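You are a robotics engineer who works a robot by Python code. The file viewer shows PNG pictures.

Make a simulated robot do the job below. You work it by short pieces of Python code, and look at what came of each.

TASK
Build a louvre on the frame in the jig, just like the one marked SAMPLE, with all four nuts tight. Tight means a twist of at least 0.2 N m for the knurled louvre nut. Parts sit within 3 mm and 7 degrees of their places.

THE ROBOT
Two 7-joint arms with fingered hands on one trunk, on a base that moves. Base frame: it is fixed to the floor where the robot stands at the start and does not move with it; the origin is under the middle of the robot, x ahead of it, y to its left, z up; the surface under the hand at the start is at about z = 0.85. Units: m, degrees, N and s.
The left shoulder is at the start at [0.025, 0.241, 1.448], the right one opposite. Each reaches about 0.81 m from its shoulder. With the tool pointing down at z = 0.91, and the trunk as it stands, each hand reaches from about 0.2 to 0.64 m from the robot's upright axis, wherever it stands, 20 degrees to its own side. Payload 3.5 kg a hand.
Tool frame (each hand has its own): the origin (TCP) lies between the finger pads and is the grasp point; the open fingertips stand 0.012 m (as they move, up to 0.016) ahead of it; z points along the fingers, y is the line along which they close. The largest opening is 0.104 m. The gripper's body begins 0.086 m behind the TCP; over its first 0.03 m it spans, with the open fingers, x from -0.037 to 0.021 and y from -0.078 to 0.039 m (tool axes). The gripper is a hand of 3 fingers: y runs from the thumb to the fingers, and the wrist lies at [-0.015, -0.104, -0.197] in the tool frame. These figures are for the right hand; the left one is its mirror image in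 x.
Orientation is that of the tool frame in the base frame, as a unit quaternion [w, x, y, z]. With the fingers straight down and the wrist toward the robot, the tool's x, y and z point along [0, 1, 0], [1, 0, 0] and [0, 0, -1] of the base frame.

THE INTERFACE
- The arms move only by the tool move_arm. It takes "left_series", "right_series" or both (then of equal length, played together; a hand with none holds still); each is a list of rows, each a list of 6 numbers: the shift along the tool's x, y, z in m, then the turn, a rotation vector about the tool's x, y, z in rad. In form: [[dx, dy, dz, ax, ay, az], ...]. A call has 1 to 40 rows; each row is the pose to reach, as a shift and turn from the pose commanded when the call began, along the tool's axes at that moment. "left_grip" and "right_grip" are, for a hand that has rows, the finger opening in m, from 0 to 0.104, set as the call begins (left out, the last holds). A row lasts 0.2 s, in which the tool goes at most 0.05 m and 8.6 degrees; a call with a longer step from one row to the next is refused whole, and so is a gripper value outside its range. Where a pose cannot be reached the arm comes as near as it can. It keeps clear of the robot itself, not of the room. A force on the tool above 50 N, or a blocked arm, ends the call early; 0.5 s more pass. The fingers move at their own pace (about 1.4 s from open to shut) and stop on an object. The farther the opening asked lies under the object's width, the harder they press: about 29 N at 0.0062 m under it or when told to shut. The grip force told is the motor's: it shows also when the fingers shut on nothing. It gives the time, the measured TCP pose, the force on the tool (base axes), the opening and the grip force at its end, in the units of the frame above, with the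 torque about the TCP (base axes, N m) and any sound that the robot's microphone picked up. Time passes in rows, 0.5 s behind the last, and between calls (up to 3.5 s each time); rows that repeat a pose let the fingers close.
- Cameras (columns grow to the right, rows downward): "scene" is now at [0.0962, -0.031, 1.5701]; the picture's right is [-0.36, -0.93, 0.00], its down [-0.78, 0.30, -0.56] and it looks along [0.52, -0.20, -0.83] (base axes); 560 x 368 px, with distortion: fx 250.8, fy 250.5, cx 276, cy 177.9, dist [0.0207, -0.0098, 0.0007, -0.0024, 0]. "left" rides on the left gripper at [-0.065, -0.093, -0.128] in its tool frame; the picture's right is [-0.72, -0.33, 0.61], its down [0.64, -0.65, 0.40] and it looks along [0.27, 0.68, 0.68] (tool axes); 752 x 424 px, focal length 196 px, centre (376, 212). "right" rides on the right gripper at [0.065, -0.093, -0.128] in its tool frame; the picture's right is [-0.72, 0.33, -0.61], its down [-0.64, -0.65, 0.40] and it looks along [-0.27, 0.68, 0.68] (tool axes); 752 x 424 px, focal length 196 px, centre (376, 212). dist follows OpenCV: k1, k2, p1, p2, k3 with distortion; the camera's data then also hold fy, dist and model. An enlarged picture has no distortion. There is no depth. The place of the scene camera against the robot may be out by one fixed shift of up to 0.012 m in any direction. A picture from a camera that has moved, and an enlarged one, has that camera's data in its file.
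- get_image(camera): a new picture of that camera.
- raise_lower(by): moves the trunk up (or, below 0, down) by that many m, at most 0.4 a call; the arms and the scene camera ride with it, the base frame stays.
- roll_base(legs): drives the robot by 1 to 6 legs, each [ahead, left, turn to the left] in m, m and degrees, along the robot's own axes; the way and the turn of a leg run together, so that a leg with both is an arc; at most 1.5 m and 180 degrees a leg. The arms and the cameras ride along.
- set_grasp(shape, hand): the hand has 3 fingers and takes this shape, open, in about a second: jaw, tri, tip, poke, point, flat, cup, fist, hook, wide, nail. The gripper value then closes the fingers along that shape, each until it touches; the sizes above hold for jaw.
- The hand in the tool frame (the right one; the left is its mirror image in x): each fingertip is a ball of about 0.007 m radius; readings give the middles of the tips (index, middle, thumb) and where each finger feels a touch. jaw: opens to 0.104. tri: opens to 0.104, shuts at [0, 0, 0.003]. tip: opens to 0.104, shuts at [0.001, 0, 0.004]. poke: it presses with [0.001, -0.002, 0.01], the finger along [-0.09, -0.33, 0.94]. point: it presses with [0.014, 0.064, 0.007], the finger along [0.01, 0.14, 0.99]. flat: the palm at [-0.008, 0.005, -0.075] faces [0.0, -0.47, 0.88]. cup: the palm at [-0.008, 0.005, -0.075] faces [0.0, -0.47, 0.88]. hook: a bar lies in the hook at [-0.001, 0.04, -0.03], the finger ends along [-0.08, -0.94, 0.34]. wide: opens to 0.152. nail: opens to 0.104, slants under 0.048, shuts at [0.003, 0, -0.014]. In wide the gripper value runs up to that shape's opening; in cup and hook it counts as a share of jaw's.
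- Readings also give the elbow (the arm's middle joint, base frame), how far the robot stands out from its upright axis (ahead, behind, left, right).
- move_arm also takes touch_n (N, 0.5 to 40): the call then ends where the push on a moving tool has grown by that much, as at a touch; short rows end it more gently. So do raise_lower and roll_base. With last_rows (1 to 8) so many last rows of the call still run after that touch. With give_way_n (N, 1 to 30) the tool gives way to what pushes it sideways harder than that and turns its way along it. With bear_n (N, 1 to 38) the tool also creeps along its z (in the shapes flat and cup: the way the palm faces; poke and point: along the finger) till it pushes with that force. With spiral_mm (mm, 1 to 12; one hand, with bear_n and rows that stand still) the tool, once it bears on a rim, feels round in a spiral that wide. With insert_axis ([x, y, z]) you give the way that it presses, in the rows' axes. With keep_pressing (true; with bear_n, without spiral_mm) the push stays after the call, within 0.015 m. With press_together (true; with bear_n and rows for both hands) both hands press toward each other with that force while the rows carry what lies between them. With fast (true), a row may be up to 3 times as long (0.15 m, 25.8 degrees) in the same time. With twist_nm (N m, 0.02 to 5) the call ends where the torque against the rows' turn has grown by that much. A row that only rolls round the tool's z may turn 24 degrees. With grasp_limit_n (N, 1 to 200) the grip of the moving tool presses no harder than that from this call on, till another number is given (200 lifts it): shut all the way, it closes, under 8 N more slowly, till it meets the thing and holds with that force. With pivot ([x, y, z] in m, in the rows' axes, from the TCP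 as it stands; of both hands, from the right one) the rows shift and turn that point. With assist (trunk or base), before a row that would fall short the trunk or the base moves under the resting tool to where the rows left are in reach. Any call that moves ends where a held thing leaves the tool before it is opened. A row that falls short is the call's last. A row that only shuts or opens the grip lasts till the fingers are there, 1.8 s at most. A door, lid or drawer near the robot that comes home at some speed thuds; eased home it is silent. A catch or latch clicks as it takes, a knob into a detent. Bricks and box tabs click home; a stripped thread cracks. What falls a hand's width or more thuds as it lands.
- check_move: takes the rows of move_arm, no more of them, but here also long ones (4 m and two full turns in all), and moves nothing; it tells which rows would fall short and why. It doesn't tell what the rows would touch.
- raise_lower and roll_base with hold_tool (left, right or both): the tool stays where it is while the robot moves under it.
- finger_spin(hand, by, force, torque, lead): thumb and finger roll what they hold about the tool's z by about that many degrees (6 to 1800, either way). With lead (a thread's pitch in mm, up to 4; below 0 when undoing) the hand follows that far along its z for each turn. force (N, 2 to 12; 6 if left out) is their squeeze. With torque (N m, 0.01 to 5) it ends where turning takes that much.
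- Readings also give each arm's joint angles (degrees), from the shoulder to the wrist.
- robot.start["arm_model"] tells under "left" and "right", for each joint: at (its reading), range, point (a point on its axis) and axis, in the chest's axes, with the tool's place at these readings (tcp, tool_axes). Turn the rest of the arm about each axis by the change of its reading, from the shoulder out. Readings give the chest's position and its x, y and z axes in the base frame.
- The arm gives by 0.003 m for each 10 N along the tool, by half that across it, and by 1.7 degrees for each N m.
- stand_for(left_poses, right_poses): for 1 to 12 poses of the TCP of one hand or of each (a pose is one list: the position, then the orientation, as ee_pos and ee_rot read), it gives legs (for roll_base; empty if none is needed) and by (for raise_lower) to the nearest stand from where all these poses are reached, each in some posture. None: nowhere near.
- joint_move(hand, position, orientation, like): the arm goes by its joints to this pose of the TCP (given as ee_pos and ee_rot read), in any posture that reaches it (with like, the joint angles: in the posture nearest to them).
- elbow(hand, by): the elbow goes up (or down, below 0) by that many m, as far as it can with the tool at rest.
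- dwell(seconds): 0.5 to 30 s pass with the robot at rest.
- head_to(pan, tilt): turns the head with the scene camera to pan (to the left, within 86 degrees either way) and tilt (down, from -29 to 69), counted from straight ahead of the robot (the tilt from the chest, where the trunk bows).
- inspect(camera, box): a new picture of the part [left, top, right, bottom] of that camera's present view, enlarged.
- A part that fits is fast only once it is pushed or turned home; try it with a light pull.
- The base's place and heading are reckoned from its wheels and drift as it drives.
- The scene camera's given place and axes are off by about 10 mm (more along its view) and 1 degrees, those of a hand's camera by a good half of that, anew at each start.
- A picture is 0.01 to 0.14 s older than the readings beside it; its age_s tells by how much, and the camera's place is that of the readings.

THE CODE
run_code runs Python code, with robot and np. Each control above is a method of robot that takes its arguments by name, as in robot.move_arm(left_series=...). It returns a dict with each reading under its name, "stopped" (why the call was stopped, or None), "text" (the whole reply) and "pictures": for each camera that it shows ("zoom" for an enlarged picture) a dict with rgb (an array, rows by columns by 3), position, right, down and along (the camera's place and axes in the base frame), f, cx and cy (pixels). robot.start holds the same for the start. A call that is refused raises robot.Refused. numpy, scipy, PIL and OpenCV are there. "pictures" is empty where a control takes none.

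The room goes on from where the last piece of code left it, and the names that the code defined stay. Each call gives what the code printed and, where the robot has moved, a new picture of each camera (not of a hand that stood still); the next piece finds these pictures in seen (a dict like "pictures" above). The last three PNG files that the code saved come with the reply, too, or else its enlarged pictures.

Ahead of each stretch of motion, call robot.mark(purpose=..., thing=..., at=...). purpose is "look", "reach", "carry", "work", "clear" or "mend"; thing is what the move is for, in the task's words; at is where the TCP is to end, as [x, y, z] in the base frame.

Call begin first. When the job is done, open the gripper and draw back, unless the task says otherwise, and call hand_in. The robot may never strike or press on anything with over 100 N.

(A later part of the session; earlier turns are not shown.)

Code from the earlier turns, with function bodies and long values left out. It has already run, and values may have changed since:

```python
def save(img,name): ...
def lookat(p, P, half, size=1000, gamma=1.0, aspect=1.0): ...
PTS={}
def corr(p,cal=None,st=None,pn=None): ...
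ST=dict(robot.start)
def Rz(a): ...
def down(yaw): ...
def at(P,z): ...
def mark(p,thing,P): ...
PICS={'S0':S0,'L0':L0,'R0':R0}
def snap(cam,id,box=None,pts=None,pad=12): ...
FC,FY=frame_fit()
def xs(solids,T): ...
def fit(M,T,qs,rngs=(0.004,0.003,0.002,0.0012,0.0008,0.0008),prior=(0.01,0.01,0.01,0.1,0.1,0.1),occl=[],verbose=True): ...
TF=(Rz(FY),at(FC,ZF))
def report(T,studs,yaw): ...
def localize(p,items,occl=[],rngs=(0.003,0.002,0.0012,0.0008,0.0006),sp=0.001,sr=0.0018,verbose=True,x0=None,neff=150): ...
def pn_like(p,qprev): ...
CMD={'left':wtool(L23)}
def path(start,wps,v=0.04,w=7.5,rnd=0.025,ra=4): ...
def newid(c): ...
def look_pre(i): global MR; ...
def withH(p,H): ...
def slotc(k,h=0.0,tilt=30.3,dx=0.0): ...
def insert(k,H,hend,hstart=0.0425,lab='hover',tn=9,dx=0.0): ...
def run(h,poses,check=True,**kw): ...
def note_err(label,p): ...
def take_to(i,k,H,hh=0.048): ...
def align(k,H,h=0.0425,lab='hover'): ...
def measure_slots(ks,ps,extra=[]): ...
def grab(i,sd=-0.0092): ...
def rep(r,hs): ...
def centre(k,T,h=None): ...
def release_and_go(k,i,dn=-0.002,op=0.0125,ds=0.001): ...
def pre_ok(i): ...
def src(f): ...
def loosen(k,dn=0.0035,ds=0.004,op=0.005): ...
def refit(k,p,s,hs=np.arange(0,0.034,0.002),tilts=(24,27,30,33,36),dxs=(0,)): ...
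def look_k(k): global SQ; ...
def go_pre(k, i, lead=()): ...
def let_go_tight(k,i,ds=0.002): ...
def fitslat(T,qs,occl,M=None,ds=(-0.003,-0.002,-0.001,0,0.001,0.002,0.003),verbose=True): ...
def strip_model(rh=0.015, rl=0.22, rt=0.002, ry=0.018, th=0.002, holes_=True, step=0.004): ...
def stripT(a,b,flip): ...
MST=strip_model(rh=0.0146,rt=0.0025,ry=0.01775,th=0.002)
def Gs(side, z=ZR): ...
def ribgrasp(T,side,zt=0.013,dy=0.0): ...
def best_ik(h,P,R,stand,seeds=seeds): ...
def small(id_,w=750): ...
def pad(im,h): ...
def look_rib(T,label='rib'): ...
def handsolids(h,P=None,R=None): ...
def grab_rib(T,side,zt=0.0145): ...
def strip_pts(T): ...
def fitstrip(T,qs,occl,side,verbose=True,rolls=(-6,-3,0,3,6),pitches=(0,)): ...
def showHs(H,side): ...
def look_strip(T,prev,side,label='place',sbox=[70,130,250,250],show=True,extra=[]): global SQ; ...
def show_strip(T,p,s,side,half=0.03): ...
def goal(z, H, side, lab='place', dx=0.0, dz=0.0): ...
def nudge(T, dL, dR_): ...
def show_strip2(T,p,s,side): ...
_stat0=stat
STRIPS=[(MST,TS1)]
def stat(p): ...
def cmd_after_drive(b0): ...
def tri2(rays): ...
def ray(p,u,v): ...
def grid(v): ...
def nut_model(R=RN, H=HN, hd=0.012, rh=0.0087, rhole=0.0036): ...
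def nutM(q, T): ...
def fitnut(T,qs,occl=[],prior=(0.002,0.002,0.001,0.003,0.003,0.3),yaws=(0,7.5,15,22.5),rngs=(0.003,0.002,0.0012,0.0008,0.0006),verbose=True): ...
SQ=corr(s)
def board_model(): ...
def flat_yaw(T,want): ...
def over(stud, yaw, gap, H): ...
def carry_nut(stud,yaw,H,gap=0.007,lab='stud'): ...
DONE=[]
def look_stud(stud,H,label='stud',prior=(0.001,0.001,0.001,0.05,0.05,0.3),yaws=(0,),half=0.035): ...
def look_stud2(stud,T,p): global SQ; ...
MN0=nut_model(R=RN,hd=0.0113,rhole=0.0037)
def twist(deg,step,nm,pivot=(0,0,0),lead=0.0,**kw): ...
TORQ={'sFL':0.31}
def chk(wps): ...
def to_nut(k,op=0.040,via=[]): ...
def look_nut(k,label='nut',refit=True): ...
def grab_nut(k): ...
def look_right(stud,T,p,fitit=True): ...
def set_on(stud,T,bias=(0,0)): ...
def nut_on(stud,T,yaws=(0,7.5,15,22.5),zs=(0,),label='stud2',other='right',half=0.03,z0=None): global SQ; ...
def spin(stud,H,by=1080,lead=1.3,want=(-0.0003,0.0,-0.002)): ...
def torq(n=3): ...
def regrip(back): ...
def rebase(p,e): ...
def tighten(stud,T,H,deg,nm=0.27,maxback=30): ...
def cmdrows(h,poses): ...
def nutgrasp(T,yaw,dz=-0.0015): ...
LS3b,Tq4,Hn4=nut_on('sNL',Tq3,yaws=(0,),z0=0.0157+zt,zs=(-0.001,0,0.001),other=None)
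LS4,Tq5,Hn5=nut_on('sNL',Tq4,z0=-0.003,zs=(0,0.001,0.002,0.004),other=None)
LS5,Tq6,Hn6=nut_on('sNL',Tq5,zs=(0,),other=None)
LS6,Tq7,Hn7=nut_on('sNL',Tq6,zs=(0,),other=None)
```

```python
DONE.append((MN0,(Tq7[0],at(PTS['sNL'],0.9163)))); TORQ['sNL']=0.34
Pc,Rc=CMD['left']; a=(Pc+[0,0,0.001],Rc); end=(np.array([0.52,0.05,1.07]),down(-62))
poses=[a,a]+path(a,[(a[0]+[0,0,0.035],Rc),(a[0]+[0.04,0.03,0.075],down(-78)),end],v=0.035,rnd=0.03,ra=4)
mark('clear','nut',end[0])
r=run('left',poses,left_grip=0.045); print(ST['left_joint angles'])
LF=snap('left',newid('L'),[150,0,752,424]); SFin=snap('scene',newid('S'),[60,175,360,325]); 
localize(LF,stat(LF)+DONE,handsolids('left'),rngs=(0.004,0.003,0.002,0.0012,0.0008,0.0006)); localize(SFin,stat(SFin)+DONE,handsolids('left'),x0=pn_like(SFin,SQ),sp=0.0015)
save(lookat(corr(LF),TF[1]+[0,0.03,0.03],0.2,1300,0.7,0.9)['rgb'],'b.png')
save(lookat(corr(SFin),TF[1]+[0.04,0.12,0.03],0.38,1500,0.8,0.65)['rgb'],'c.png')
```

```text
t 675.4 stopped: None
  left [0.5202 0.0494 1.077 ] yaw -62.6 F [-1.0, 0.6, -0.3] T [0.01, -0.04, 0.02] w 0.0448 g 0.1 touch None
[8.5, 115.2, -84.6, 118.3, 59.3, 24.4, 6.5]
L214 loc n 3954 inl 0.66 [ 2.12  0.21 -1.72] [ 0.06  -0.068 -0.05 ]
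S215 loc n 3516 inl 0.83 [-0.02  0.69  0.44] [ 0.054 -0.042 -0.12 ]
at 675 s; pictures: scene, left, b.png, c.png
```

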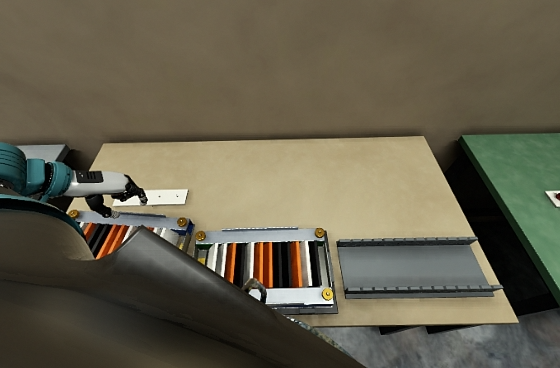

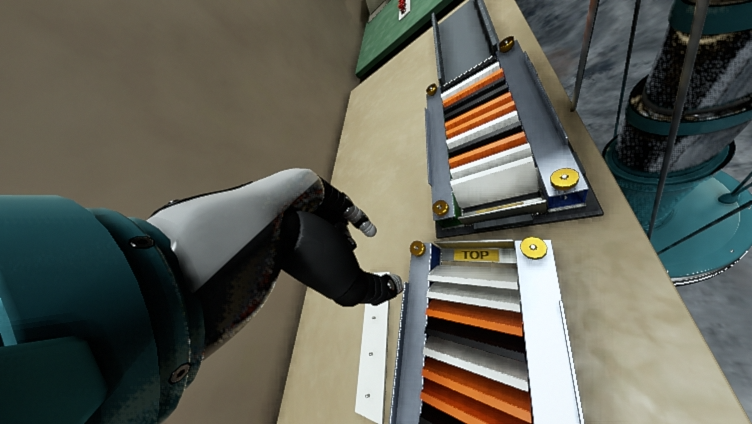

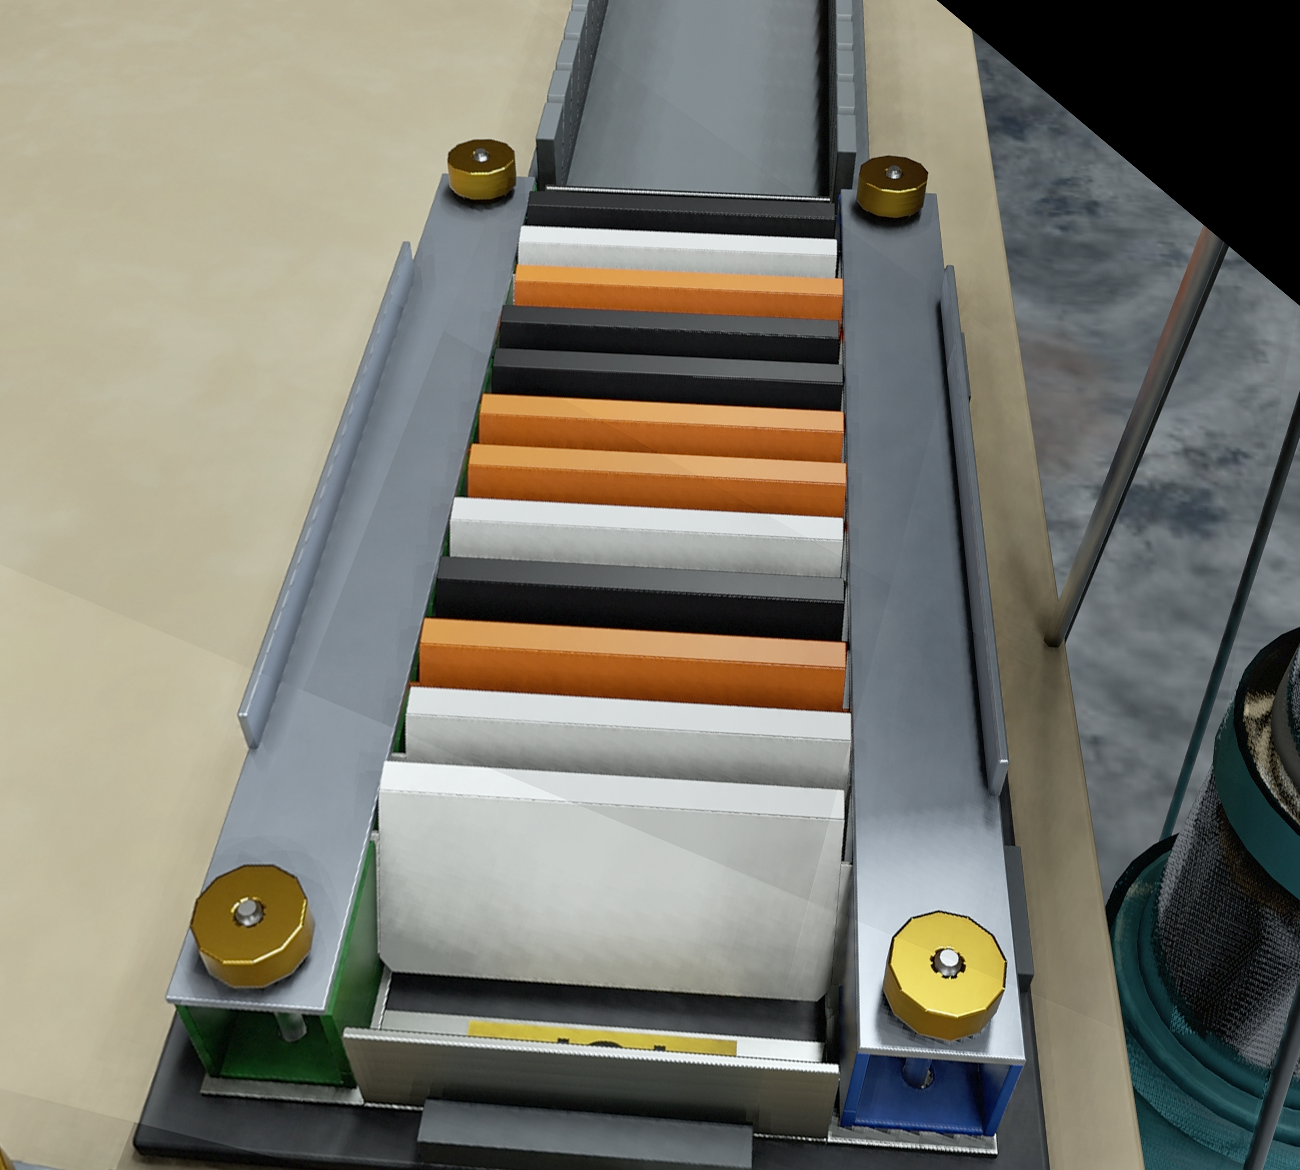

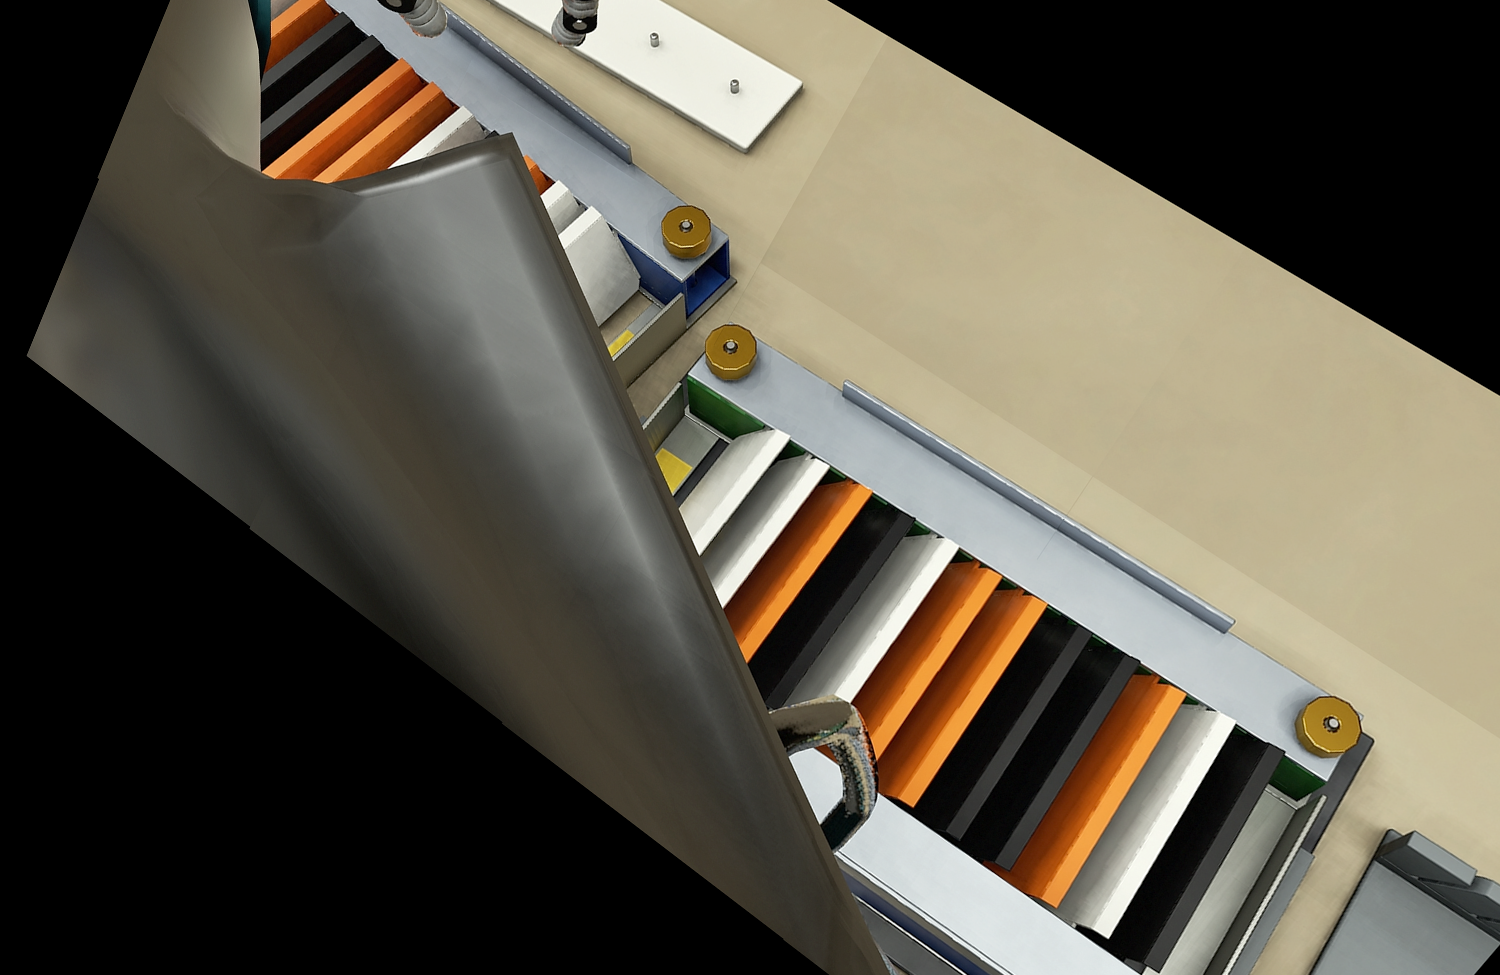

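```python
ps=[LF,SFin]; qs=[corr(p) for p in ps]
measure_slots(list(range(12)),ps,extra=sum([xs(M['solids'],T) for M,T in DONE],[]))
oc=sum([xs(M['solids'],T) for M,T in _stat0(LF)+DONE],[])
for (M,T),st_,y in zip(STRIPS,(('sNL','sNR'),('sFL','sFR')),(FY+180,FY)):
    report(fit(MST,T,qs,rngs=(0.0015,0.001,0.0006),occl=oc,verbose=False),st_,y)
for (M,T),nm in zip(DONE,('sFL','sNR','sFR','sNL')):
    Tn_=fitnut((Rz(np.degrees(np.arctan2(T[0][1,0],T[0][0,0]))),T[1]),qs if nm!='sNL' else qs[:1],prior=(0.0001,0.0001,0.002,0.001,0.001,0.3),rngs=(0.0015,0.001,0.0006),verbose=False)
    print(nm,'top - tip',((Tn_[1]-PTS[nm])*1000).round(1),'turn then/now',round(np.degrees(np.arctan2(T[0][1,0],T[0][0,0]))%30,1),round(np.degrees(np.arctan2(Tn_[0][1,0],Tn_[0][0,0]))%30,1),'torque',TORQ[nm])
a=lookat(corr(PICS['R9']),[0.495,0.17,0.89],0.14,750,0.7,1.1)['rgb']; b=lookat(qs[0],TF[1]+[0,0.03,0.03],0.17,750,0.7,1.1)['rgb']
save(np.hstack([a,b]),'b.png')
```

```text
slot 0 243 tab near [0.77 0.91 0.27] far [0.77 1.24 0.08] rot [2.69 0.09 0.15]
slot 1 241 tab near [-1.26  0.86  0.57] far [-1.26  0.48  0.14] rot [ 1.65  0.2  -0.17]
slot 2 279 tab near [-0.25 -0.22  0.42] far [-0.25  0.05  0.18] rot [0.64 0.11 0.12]
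slot 3 235 tab near [-0.17  0.09  0.31] far [-0.18  0.23 -0.12] rot [1.74 0.2  0.07]
slot 4 227 tab near [ 0.07 -0.15  0.17] far [0.07 0.67 0.15] rot [2.03 0.01 0.38]
slot 5 258 tab near [-1.17  1.54  0.35] far [-1.17  1.54  0.08] rot [3.58 0.12 0.  ]
slot 6 248 tab near [-0.7   0.14  0.3 ] far [-0.7   0.17  0.11] rot [1.41 0.09 0.01]
slot 7 247 tab near [-0.72 -0.06  0.23] far [-0.72  0.46 -0.09] rot [1.9  0.15 0.24]
slot 8 259 tab near [ 0.42 -0.28  0.22] far [ 0.42  0.13 -0.13] rot [1.67 0.16 0.19]
slot 9 267 tab near [-1.23  1.02  0.33] far [-1.23  1.3   0.  ] rot [3.35 0.15 0.13]
slot 10 199 tab near [ 0.75 -1.39  0.3 ] far [ 0.75 -1.28  0.1 ] rot [-0.74  0.09  0.05]
slot 11 234 tab near [ 1.2  -0.08  0.22] far [ 1.2  -0.29 -0.16] rot [ 0.93  0.18 -0.1 ]
holes - studs (mm) [array([ -0.33,   0.09, -21.84]), array([ -0.04,   0.12, -21.12])] angles [ 0.1  -0.89  0.04]
holes - studs (mm) [array([  0.31,   0.58, -20.04]), array([  0.9 ,   0.34, -21.  ])] angles [0.15 0.36 0.11]
sFL top - tip [ 0.1  0.4 -2.5] turn then/now 16.4 14.1 torque 0.31
sNR top - tip [ 0.3 -0.1 -2.6] turn then/now 3.7 4.1 torque 0.275
sFR top - tip [ 0.5 -0.1 -2.7] turn then/now 21.1 20.5 torque 0.29
sNL top - tip [ 0.1  0.5 -1.9] turn then/now 1.4 2.4 torque 0.34
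at 675 s; pictures: b.png
```

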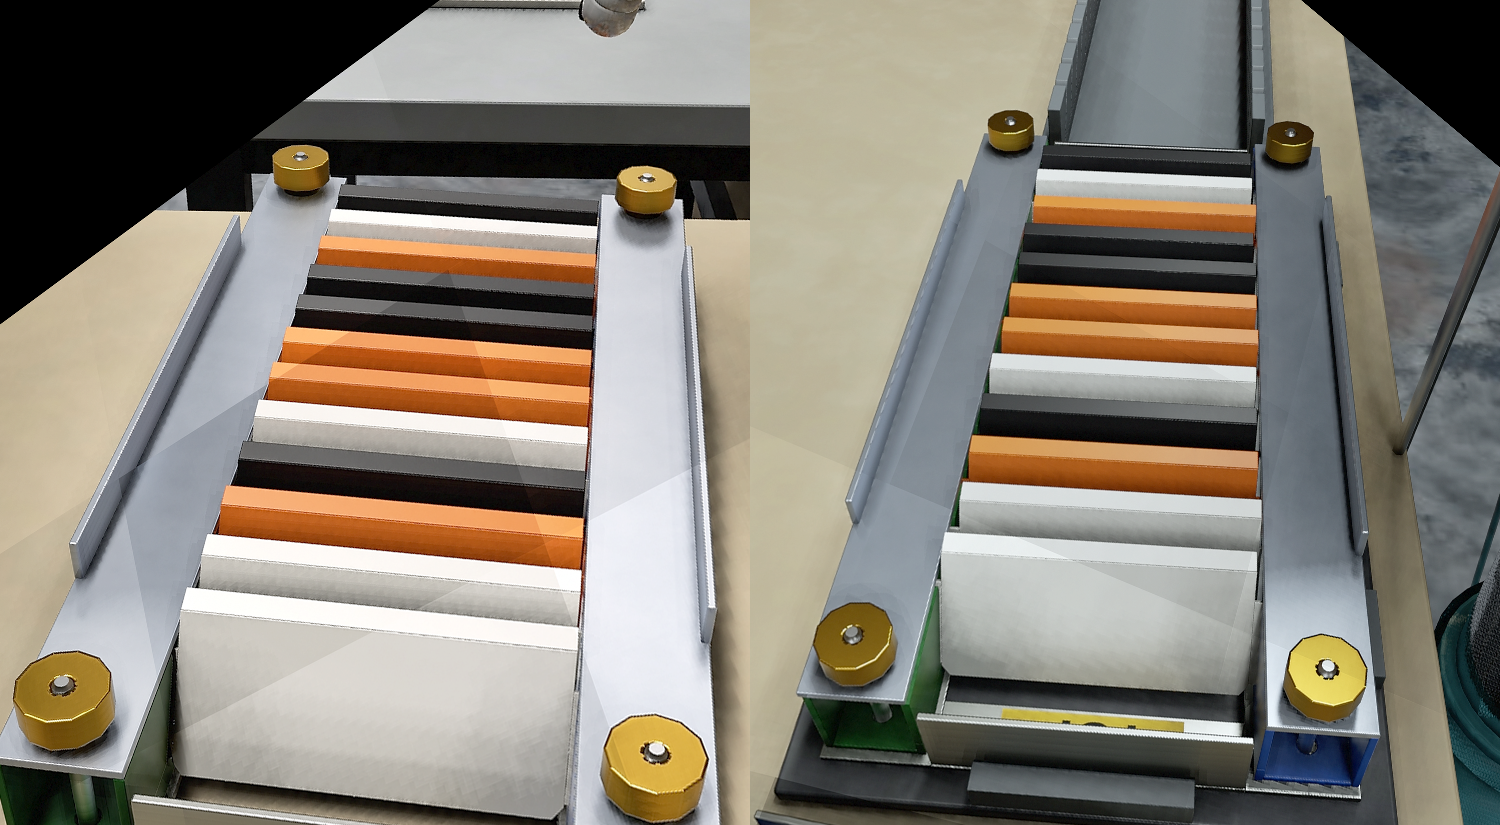

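Request:
hand_in()

```text
Handed in.
```

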